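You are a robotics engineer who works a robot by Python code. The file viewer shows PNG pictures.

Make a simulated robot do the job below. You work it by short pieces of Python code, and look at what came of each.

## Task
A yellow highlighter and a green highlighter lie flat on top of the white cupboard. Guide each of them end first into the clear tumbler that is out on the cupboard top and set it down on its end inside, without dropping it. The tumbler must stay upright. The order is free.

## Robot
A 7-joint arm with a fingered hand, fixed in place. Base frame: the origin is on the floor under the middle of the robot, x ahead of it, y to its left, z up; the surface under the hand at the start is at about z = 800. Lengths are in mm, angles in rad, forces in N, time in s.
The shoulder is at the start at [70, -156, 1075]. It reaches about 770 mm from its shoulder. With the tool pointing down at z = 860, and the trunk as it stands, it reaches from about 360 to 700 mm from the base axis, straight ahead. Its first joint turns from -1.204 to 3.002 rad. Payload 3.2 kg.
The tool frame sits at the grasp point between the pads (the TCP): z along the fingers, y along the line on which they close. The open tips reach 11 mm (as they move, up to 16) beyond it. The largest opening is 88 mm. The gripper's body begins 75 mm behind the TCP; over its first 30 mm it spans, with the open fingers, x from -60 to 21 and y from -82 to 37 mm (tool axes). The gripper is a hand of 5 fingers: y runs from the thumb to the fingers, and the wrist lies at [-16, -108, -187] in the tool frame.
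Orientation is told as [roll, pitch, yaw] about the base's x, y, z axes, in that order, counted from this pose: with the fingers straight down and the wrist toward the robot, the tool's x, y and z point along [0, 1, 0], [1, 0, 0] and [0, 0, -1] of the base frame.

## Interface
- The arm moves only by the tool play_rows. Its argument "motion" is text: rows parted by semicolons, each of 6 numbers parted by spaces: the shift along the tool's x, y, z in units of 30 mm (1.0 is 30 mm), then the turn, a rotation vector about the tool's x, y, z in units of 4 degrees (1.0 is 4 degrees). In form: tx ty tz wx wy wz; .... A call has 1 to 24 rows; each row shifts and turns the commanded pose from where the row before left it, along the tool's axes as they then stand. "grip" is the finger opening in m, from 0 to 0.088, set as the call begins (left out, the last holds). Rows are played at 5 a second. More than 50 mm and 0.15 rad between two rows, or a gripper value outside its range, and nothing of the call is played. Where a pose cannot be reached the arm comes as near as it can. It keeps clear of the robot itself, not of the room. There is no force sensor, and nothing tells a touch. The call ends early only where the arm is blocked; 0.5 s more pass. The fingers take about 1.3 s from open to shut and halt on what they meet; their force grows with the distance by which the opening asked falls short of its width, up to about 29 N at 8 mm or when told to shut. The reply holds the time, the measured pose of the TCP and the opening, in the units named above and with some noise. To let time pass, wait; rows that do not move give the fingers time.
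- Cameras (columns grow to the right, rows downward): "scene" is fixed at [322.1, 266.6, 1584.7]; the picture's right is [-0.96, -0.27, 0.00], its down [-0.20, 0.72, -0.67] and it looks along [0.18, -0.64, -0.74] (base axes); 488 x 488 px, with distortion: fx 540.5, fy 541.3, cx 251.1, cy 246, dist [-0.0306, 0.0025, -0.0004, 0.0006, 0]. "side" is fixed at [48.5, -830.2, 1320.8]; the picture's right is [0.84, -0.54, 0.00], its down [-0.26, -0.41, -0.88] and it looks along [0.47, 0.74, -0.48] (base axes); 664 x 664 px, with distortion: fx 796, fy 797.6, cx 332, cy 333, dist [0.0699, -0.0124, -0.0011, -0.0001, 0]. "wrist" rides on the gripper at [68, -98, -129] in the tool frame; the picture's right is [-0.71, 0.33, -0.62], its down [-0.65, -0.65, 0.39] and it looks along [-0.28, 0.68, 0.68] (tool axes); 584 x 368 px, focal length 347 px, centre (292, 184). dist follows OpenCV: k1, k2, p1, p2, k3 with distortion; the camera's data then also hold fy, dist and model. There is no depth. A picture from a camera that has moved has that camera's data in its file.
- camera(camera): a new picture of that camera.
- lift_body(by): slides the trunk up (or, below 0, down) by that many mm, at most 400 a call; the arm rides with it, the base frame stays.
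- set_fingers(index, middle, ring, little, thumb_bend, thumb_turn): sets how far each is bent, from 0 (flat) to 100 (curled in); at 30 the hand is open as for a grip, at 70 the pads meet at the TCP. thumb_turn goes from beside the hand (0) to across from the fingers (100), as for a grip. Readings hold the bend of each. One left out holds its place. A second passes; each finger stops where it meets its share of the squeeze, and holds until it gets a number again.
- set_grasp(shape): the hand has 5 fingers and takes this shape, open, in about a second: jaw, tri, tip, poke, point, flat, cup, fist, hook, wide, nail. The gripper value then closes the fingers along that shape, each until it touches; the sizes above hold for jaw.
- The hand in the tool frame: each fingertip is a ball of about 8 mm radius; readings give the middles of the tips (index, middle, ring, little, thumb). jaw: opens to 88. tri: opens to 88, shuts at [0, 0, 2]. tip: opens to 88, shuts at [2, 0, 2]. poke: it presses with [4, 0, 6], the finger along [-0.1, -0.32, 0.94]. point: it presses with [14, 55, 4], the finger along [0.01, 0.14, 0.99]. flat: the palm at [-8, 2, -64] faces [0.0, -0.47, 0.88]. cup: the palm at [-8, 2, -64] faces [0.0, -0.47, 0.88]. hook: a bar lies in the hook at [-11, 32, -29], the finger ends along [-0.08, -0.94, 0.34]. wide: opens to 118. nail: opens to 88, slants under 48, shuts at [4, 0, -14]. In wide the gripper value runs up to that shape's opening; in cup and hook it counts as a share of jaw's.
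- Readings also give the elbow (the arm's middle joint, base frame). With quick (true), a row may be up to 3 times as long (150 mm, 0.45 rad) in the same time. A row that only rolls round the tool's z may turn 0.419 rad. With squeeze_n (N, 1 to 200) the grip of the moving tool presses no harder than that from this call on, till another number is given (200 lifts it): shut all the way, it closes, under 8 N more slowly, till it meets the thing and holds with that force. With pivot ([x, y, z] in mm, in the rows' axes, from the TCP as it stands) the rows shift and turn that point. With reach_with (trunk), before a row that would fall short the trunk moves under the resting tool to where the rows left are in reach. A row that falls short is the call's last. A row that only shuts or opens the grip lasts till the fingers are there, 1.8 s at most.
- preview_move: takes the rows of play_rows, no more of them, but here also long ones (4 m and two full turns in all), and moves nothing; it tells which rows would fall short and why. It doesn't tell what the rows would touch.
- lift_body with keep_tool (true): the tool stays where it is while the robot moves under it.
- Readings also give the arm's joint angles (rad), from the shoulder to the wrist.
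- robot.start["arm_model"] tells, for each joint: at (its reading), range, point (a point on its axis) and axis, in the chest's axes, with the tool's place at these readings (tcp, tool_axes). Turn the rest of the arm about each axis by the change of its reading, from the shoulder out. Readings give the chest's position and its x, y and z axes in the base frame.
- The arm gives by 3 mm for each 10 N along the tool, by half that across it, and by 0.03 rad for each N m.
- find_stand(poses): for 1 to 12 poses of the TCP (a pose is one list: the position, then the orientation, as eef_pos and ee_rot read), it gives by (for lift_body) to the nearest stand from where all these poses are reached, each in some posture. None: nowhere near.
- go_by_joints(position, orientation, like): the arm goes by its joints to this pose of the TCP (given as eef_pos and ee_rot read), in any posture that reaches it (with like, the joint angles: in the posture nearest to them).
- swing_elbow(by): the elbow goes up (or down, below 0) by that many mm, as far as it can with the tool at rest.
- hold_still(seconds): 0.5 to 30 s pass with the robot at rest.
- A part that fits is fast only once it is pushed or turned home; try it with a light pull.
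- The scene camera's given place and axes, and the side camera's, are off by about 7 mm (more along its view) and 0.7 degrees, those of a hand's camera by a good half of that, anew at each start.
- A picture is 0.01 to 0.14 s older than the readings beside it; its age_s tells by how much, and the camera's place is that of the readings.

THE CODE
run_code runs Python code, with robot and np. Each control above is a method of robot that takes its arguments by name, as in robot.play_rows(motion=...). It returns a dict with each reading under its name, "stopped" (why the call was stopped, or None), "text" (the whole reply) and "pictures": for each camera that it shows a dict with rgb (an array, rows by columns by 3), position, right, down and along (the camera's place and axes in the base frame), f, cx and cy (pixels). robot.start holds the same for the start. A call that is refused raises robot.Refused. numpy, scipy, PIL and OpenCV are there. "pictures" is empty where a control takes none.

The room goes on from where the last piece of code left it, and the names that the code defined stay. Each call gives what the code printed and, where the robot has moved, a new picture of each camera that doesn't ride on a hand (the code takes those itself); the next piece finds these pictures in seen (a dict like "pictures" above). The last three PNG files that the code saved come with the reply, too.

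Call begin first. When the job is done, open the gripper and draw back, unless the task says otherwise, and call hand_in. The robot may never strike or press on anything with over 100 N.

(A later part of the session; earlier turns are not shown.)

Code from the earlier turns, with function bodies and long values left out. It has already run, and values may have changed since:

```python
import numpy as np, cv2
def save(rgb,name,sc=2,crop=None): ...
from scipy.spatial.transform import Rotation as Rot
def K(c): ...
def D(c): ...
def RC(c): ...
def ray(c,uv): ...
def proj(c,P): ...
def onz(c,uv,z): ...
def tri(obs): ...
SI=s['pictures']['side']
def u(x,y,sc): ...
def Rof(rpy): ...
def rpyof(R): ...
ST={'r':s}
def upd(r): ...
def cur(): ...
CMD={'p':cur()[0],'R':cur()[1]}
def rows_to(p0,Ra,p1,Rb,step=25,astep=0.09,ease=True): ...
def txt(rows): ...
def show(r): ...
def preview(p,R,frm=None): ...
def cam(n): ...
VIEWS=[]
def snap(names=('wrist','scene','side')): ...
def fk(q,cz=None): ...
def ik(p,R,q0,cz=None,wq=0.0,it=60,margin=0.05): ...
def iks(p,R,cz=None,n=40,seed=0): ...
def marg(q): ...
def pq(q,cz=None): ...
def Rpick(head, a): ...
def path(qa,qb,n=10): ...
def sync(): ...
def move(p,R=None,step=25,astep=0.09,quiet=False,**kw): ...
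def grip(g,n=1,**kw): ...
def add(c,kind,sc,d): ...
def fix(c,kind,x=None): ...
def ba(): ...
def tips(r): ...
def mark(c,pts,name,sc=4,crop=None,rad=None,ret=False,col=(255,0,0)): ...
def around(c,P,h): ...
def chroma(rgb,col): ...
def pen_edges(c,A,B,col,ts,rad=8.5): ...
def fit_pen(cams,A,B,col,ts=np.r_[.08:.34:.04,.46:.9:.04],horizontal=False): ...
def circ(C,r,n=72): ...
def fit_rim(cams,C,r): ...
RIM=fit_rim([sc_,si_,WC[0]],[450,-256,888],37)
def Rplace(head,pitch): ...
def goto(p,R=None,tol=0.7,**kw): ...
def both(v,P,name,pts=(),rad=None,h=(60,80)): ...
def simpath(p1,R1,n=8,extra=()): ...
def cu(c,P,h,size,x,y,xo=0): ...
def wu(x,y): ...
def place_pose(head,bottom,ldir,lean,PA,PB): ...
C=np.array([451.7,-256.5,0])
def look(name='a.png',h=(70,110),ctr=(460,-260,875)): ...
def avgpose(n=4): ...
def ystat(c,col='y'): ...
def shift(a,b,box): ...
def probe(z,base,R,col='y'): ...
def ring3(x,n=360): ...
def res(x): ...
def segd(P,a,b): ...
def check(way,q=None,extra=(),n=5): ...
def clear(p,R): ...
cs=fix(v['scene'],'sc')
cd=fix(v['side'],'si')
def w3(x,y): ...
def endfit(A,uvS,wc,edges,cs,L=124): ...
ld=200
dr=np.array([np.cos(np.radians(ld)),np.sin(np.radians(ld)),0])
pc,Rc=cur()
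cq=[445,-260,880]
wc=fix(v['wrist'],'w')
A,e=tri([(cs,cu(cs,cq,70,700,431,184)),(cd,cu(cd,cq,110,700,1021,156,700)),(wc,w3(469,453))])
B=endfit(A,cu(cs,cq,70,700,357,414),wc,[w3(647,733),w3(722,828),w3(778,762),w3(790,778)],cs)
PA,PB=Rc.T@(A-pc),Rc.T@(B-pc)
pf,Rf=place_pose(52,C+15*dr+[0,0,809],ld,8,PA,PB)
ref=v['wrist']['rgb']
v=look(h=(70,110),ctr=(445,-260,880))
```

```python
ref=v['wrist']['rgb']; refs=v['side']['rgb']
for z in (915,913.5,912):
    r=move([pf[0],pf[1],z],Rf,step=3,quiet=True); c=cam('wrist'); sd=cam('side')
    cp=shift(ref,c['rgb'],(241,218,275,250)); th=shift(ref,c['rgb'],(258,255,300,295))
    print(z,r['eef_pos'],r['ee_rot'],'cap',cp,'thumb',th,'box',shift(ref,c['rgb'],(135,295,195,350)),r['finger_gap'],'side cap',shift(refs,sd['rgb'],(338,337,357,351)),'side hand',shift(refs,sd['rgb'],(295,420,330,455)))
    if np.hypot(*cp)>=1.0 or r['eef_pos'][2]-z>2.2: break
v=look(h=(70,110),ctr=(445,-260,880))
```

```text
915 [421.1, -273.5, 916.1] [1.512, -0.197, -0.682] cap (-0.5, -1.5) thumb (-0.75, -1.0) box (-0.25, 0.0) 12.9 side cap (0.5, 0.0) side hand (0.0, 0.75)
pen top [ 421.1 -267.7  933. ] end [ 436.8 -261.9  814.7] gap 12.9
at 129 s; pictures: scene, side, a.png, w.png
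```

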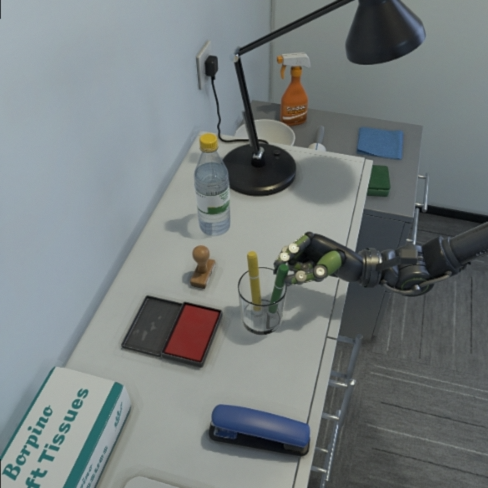

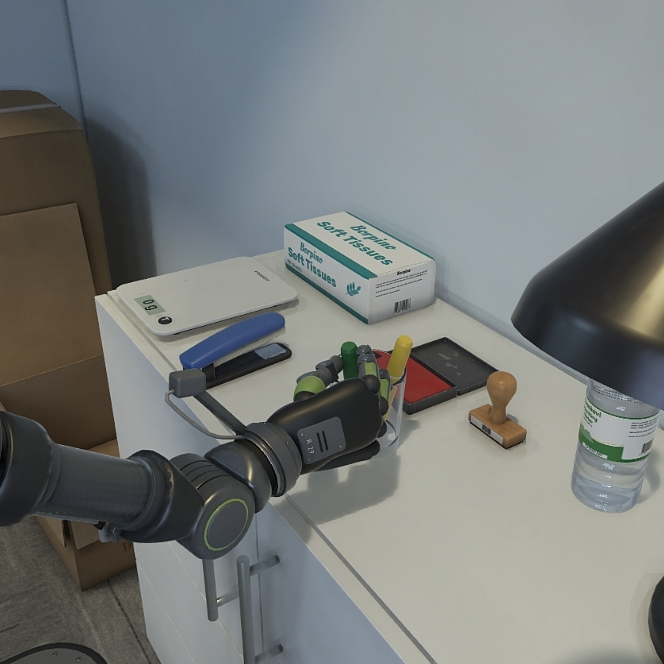

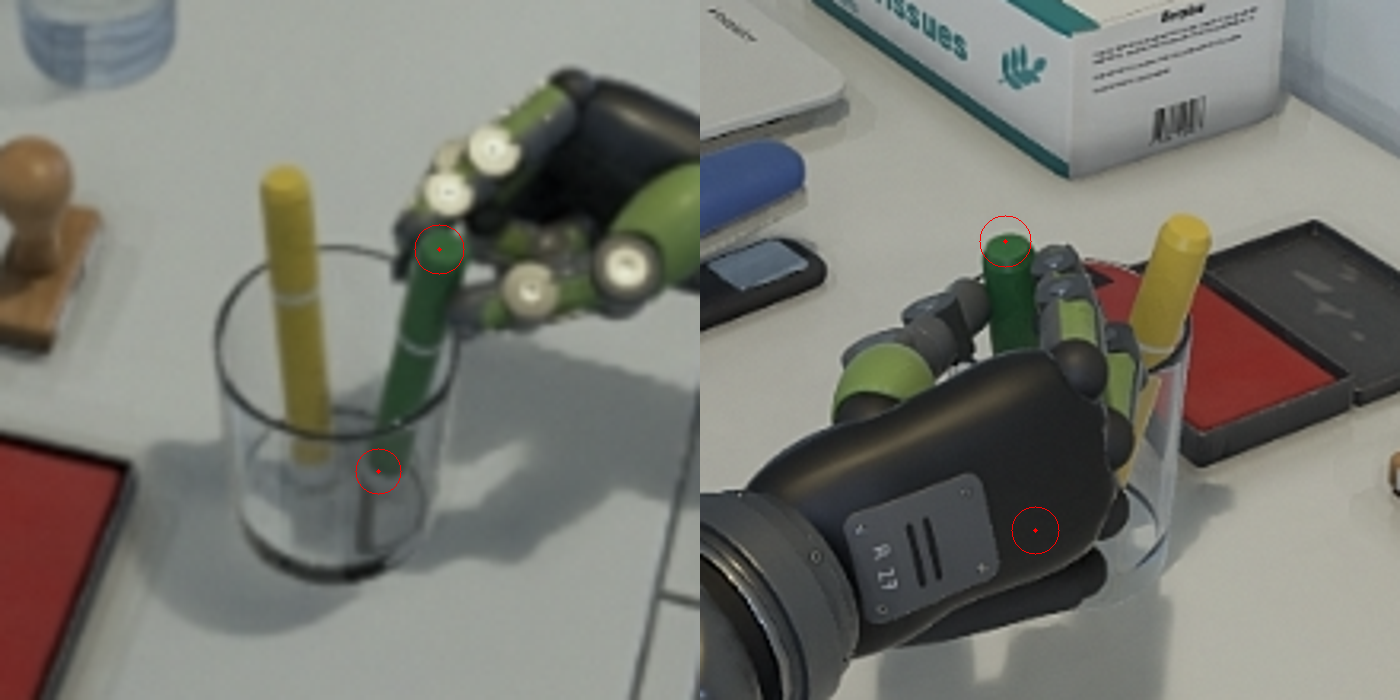

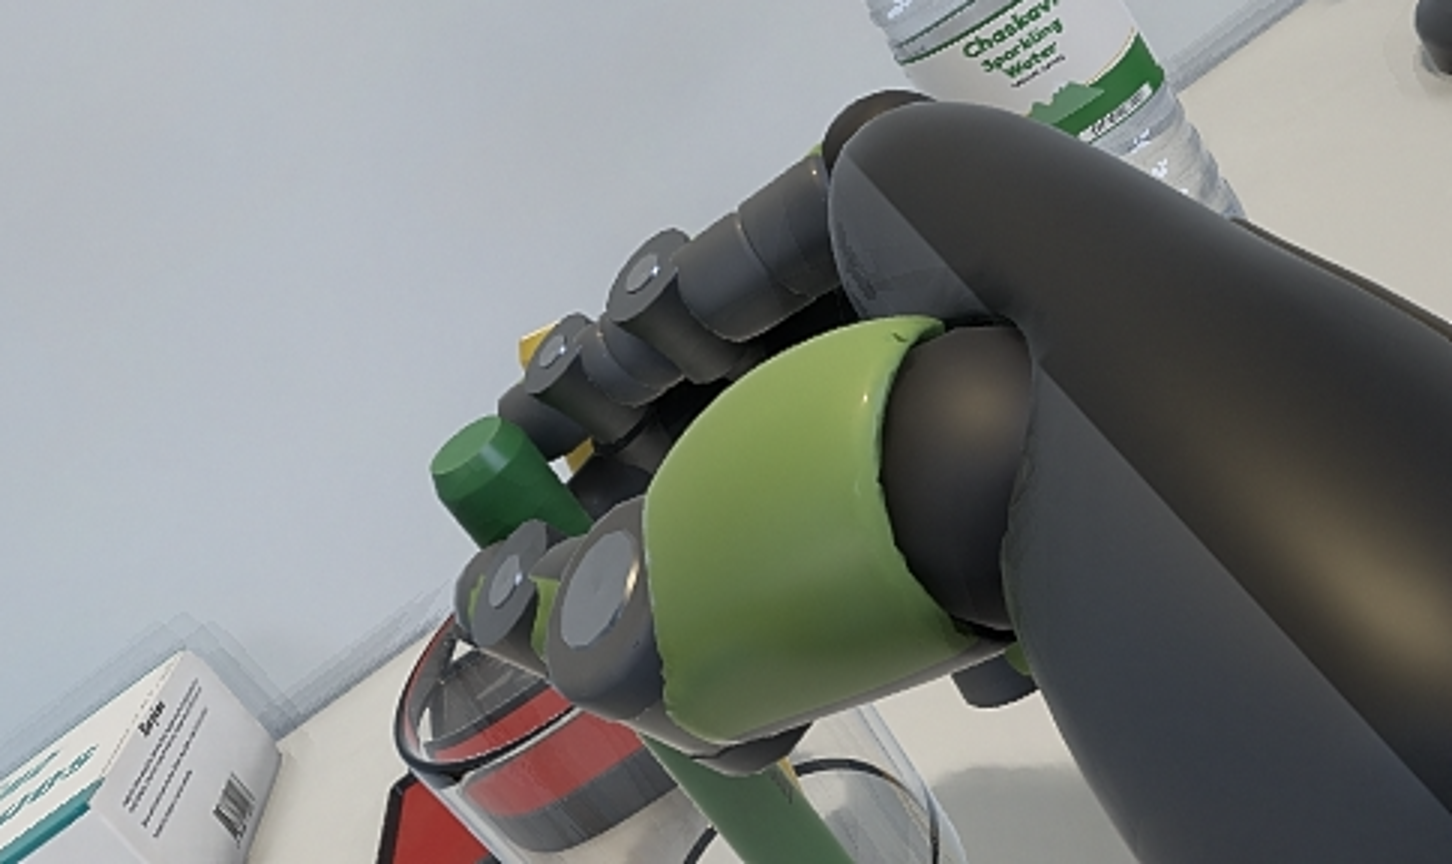

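```python
r=move([pf[0],pf[1],916.0],Rf,step=3,quiet=True); print(r['eef_pos'])
r=grip(0.019,n=2); print(r['finger_gap'],r['eef_pos'])
r=grip(0.033,n=3); print(r['finger_gap'],r['eef_pos'],r['fingertips'])
v=look(h=(70,110),ctr=(445,-260,880))
```

```text
[420.9, -273.6, 916.3]
21.0 [420.7, -273.6, 915.6]
33.3 [421.7, -273.3, 915.3] [[8.6, 23.6, 2.9], [-10.2, 23.6, 3.7], [-28.0, -4.0, -48.1], [-42.4, -6.1, -52.8], [0.3, -24.9, 1.7]]
pen top [ 421.8 -267.5  932.1] end [ 437.  -261.9  813.8] gap 33.3
at 133 s; pictures: scene, side, a.png, w.png
```

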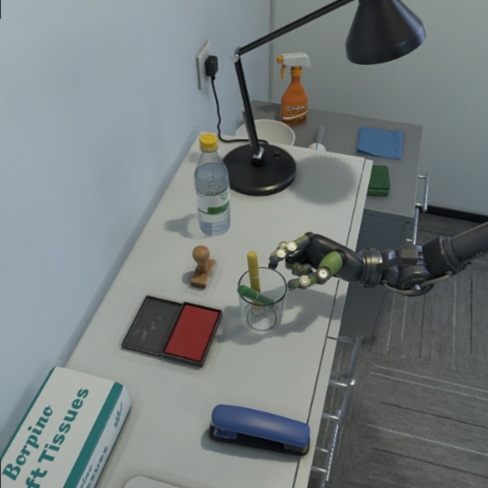

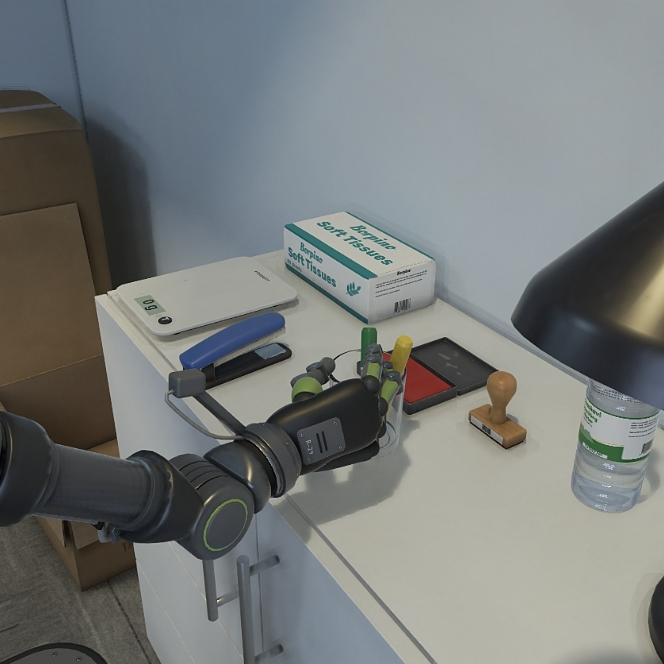

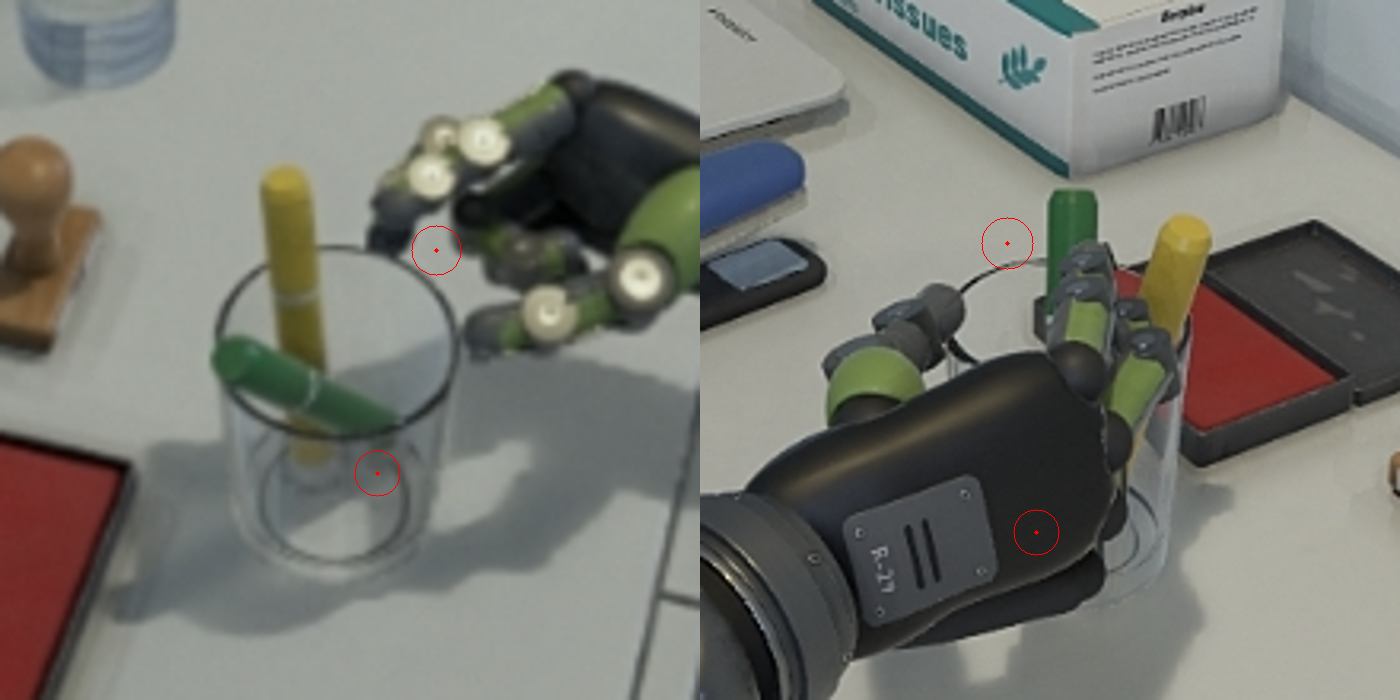

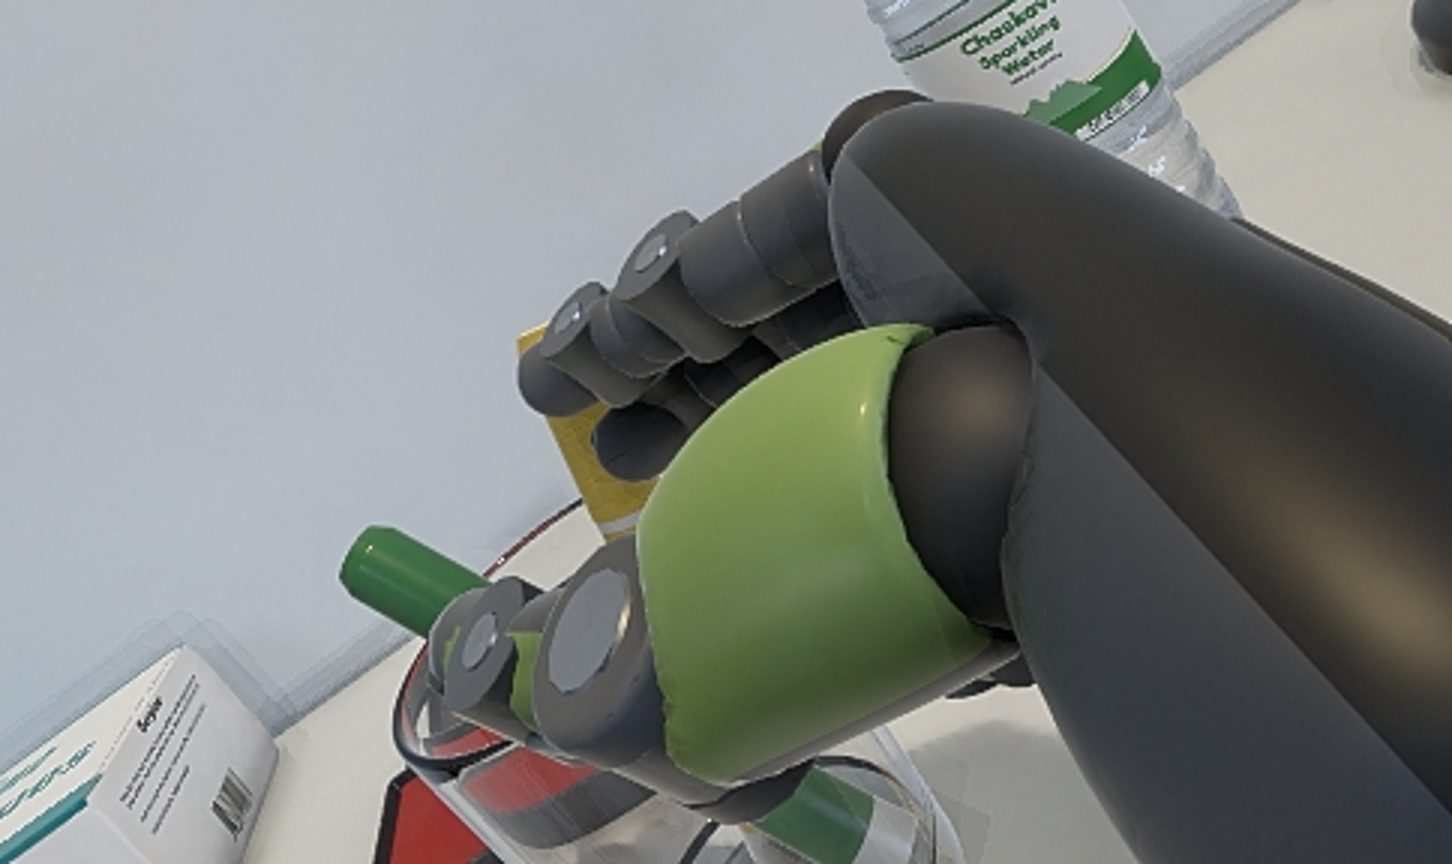

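```python
p0=CMD['p'].copy(); zb=Rf[:,2]*[1,1,0]; zb/=np.linalg.norm(zb)
r=move(p0-25*zb+[0,0,12],Rf,step=5)
r=move(p0-25*zb+[0,-10,110],Rf,step=12)
R2=Rplace(60,35)
check([([420,-300,1080],R2)],n=3)
t=preview([420,-300,1080],R2); print(t)
if t.startswith('every'): r=move([420,-300,1080],R2,step=15)
r=grip(0.088,n=2)
r=upd(robot.hold_still(seconds=3))
v=snap(); both(v,[455,-255,865],'a.png',h=(60,85))
```

```text
t 134.3 pos [405.3, -291.7, 928.0] rot [1.508, -0.195, -0.681] gap 33.3 stopped None 
  q [2.033, 2.028, 0.278, 1.841, 0.908, -0.805, -1.686] elbow [-10.4, -381.3, 1117.8] chest z 1186.8
  err [-0.6  0.6  0. ] [-0.1  0.2  0.2]
t 136.5 pos [405.4, -302.2, 1024.8] rot [1.506, -0.192, -0.681] gap 33.3 stopped None 
  q [1.684, 2.19, 0.829, 2.114, 0.808, -0.597, -1.478] elbow [-53.1, -369.4, 1159.0] chest z 1191.7
  err [-0.5  0.1 -1.2] [-0.1  0.4  0.2]
to [ 420. -300. 1080.] angle 34
   m 0.31 e 0.000 q6 -0.41 wr [ 213. -388. 1059.] lamp-arm 232 lamp-cam 263 low 1000 []
   m 0.26 e 0.000 q6 -0.30 wr [ 226. -390. 1117.] lamp-arm 213 lamp-cam 268 low 1029 []
   m 0.23 e 0.000 q6 -0.30 wr [ 246. -387. 1174.] lamp-arm 211 lamp-cam 283 low 1058 []
every row is in reach
fingertips at the last pose, as now bent (base frame): [[444.0, -305.0, 1085.0], [439.0, -314.0, 1070.0], [389.0, -346.0, 1085.0], [381.0, -355.0, 1076.0], [399.0, -286.0, 1079.0]]
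t 138.4 pos [420.3, -299.7, 1079.0] rot [0.953, 0.001, -0.522] gap 33.3 stopped None 
  q [0.675, 2.347, 2.044, 2.264, 0.436, -0.297, -0.665] elbow [-20.1, -352.0, 1321.7] chest z 1191.7
  err [ 0.3  0.3 -1. ] [-0.3  0.2  0.1]
Traceback (most recent call last):
  File "code43", line 11, in <module>
    v=snap(); both(v,[455,-255,865],'a.png',h=(60,85))
              ~~~~^^^^^^^^^^^^^^^^^^^^^^^^^^^^^^^^^^^^
  File "code13", line 20, in both
    Image.fromarray(np.hstack(a)).save(name)
                    ~~~~~~~~~^^^
ValueError: all the input array dimensions except for the concatenation axis must match exactly, but along dimension 0, the array at index 0 has size 700 and the array at index 1 has size 699
at 143 s; pictures: scene, side
```

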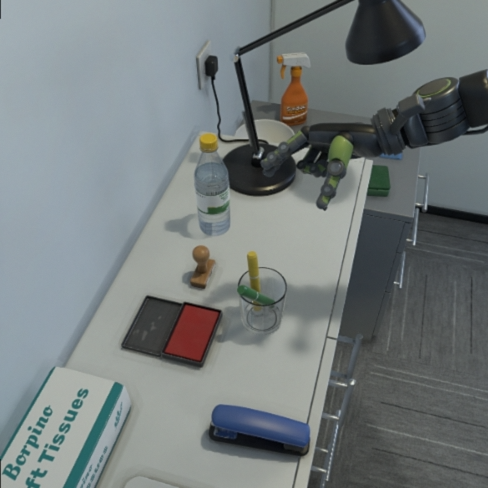

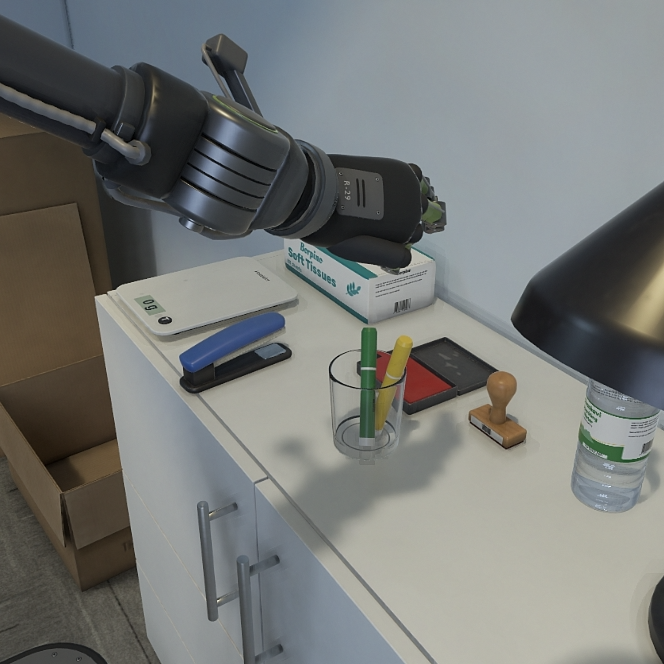

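```python
v=VIEWS[-1]; both(v,[455,-255,865],'a.png',h=(70,100))
cs=fix(v['scene'],'sc'); cd=fix(v['side'],'si')
print(fit_rim([cs,cd],RIM[:3],RIM[3]),'start',RIM)
for n,b in dict(pad=(410,338,490,400),stamp=(468,370,530,448),bottle=(575,400,650,510),lamp=(505,260,600,380),stapler=(178,312,295,392),box=(340,270,436,322)).items():
    print(n,shift(SI['rgb'],v['side']['rgb'],b))
print(ST['r']['finger_gap'],ST['r']['eef_pos'])
```

```text
circle [ 451.5 -257.4  889.1   39. ] 107 0.705618462689988
[ 451.5 -257.4  889.1   39. ] start [ 451.9 -257.   889.1   39. ]
pad (0.25, 0.0)
stamp (0.25, 0.0)
bottle (0.0, 0.0)
lamp (0.0, 0.0)
stapler (0.0, 0.0)
box (0.0, 0.0)
88.0 [418.9, -299.6, 1079.0]
at 143 s; pictures: a.png
```

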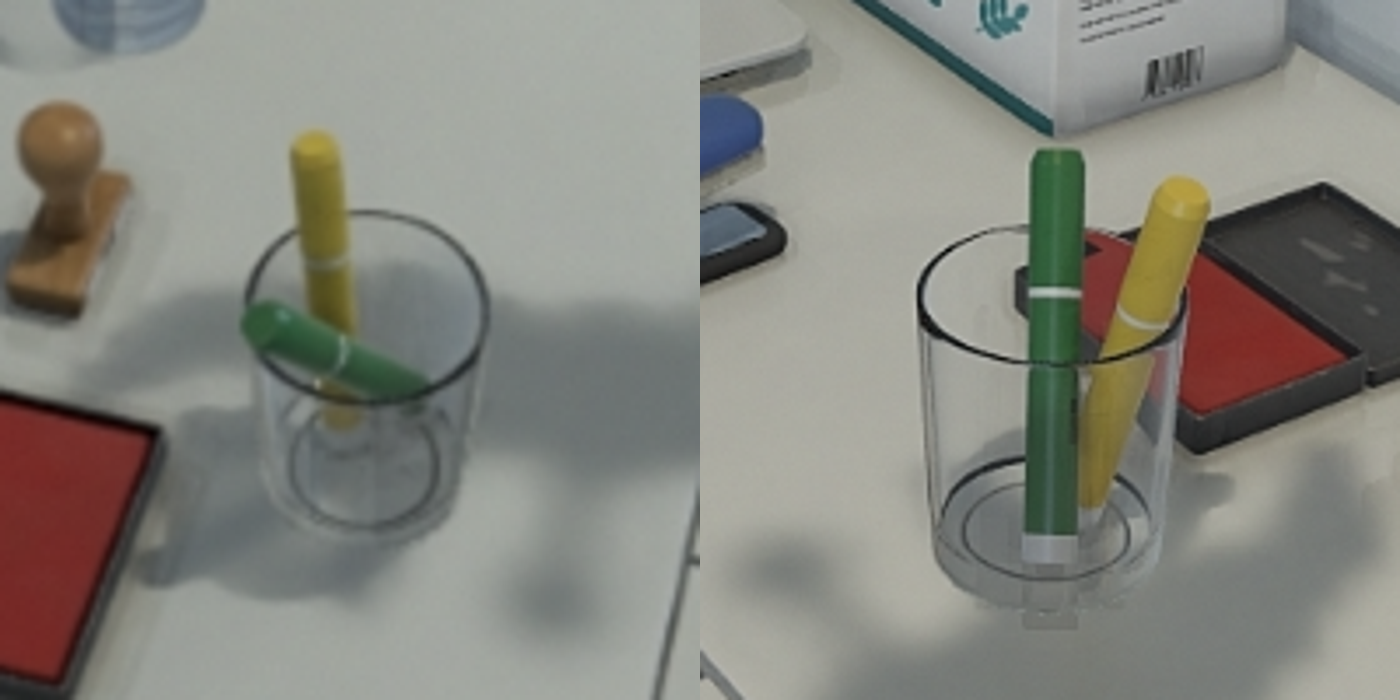

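Request:
hand_in()

```text
Handed in.
```

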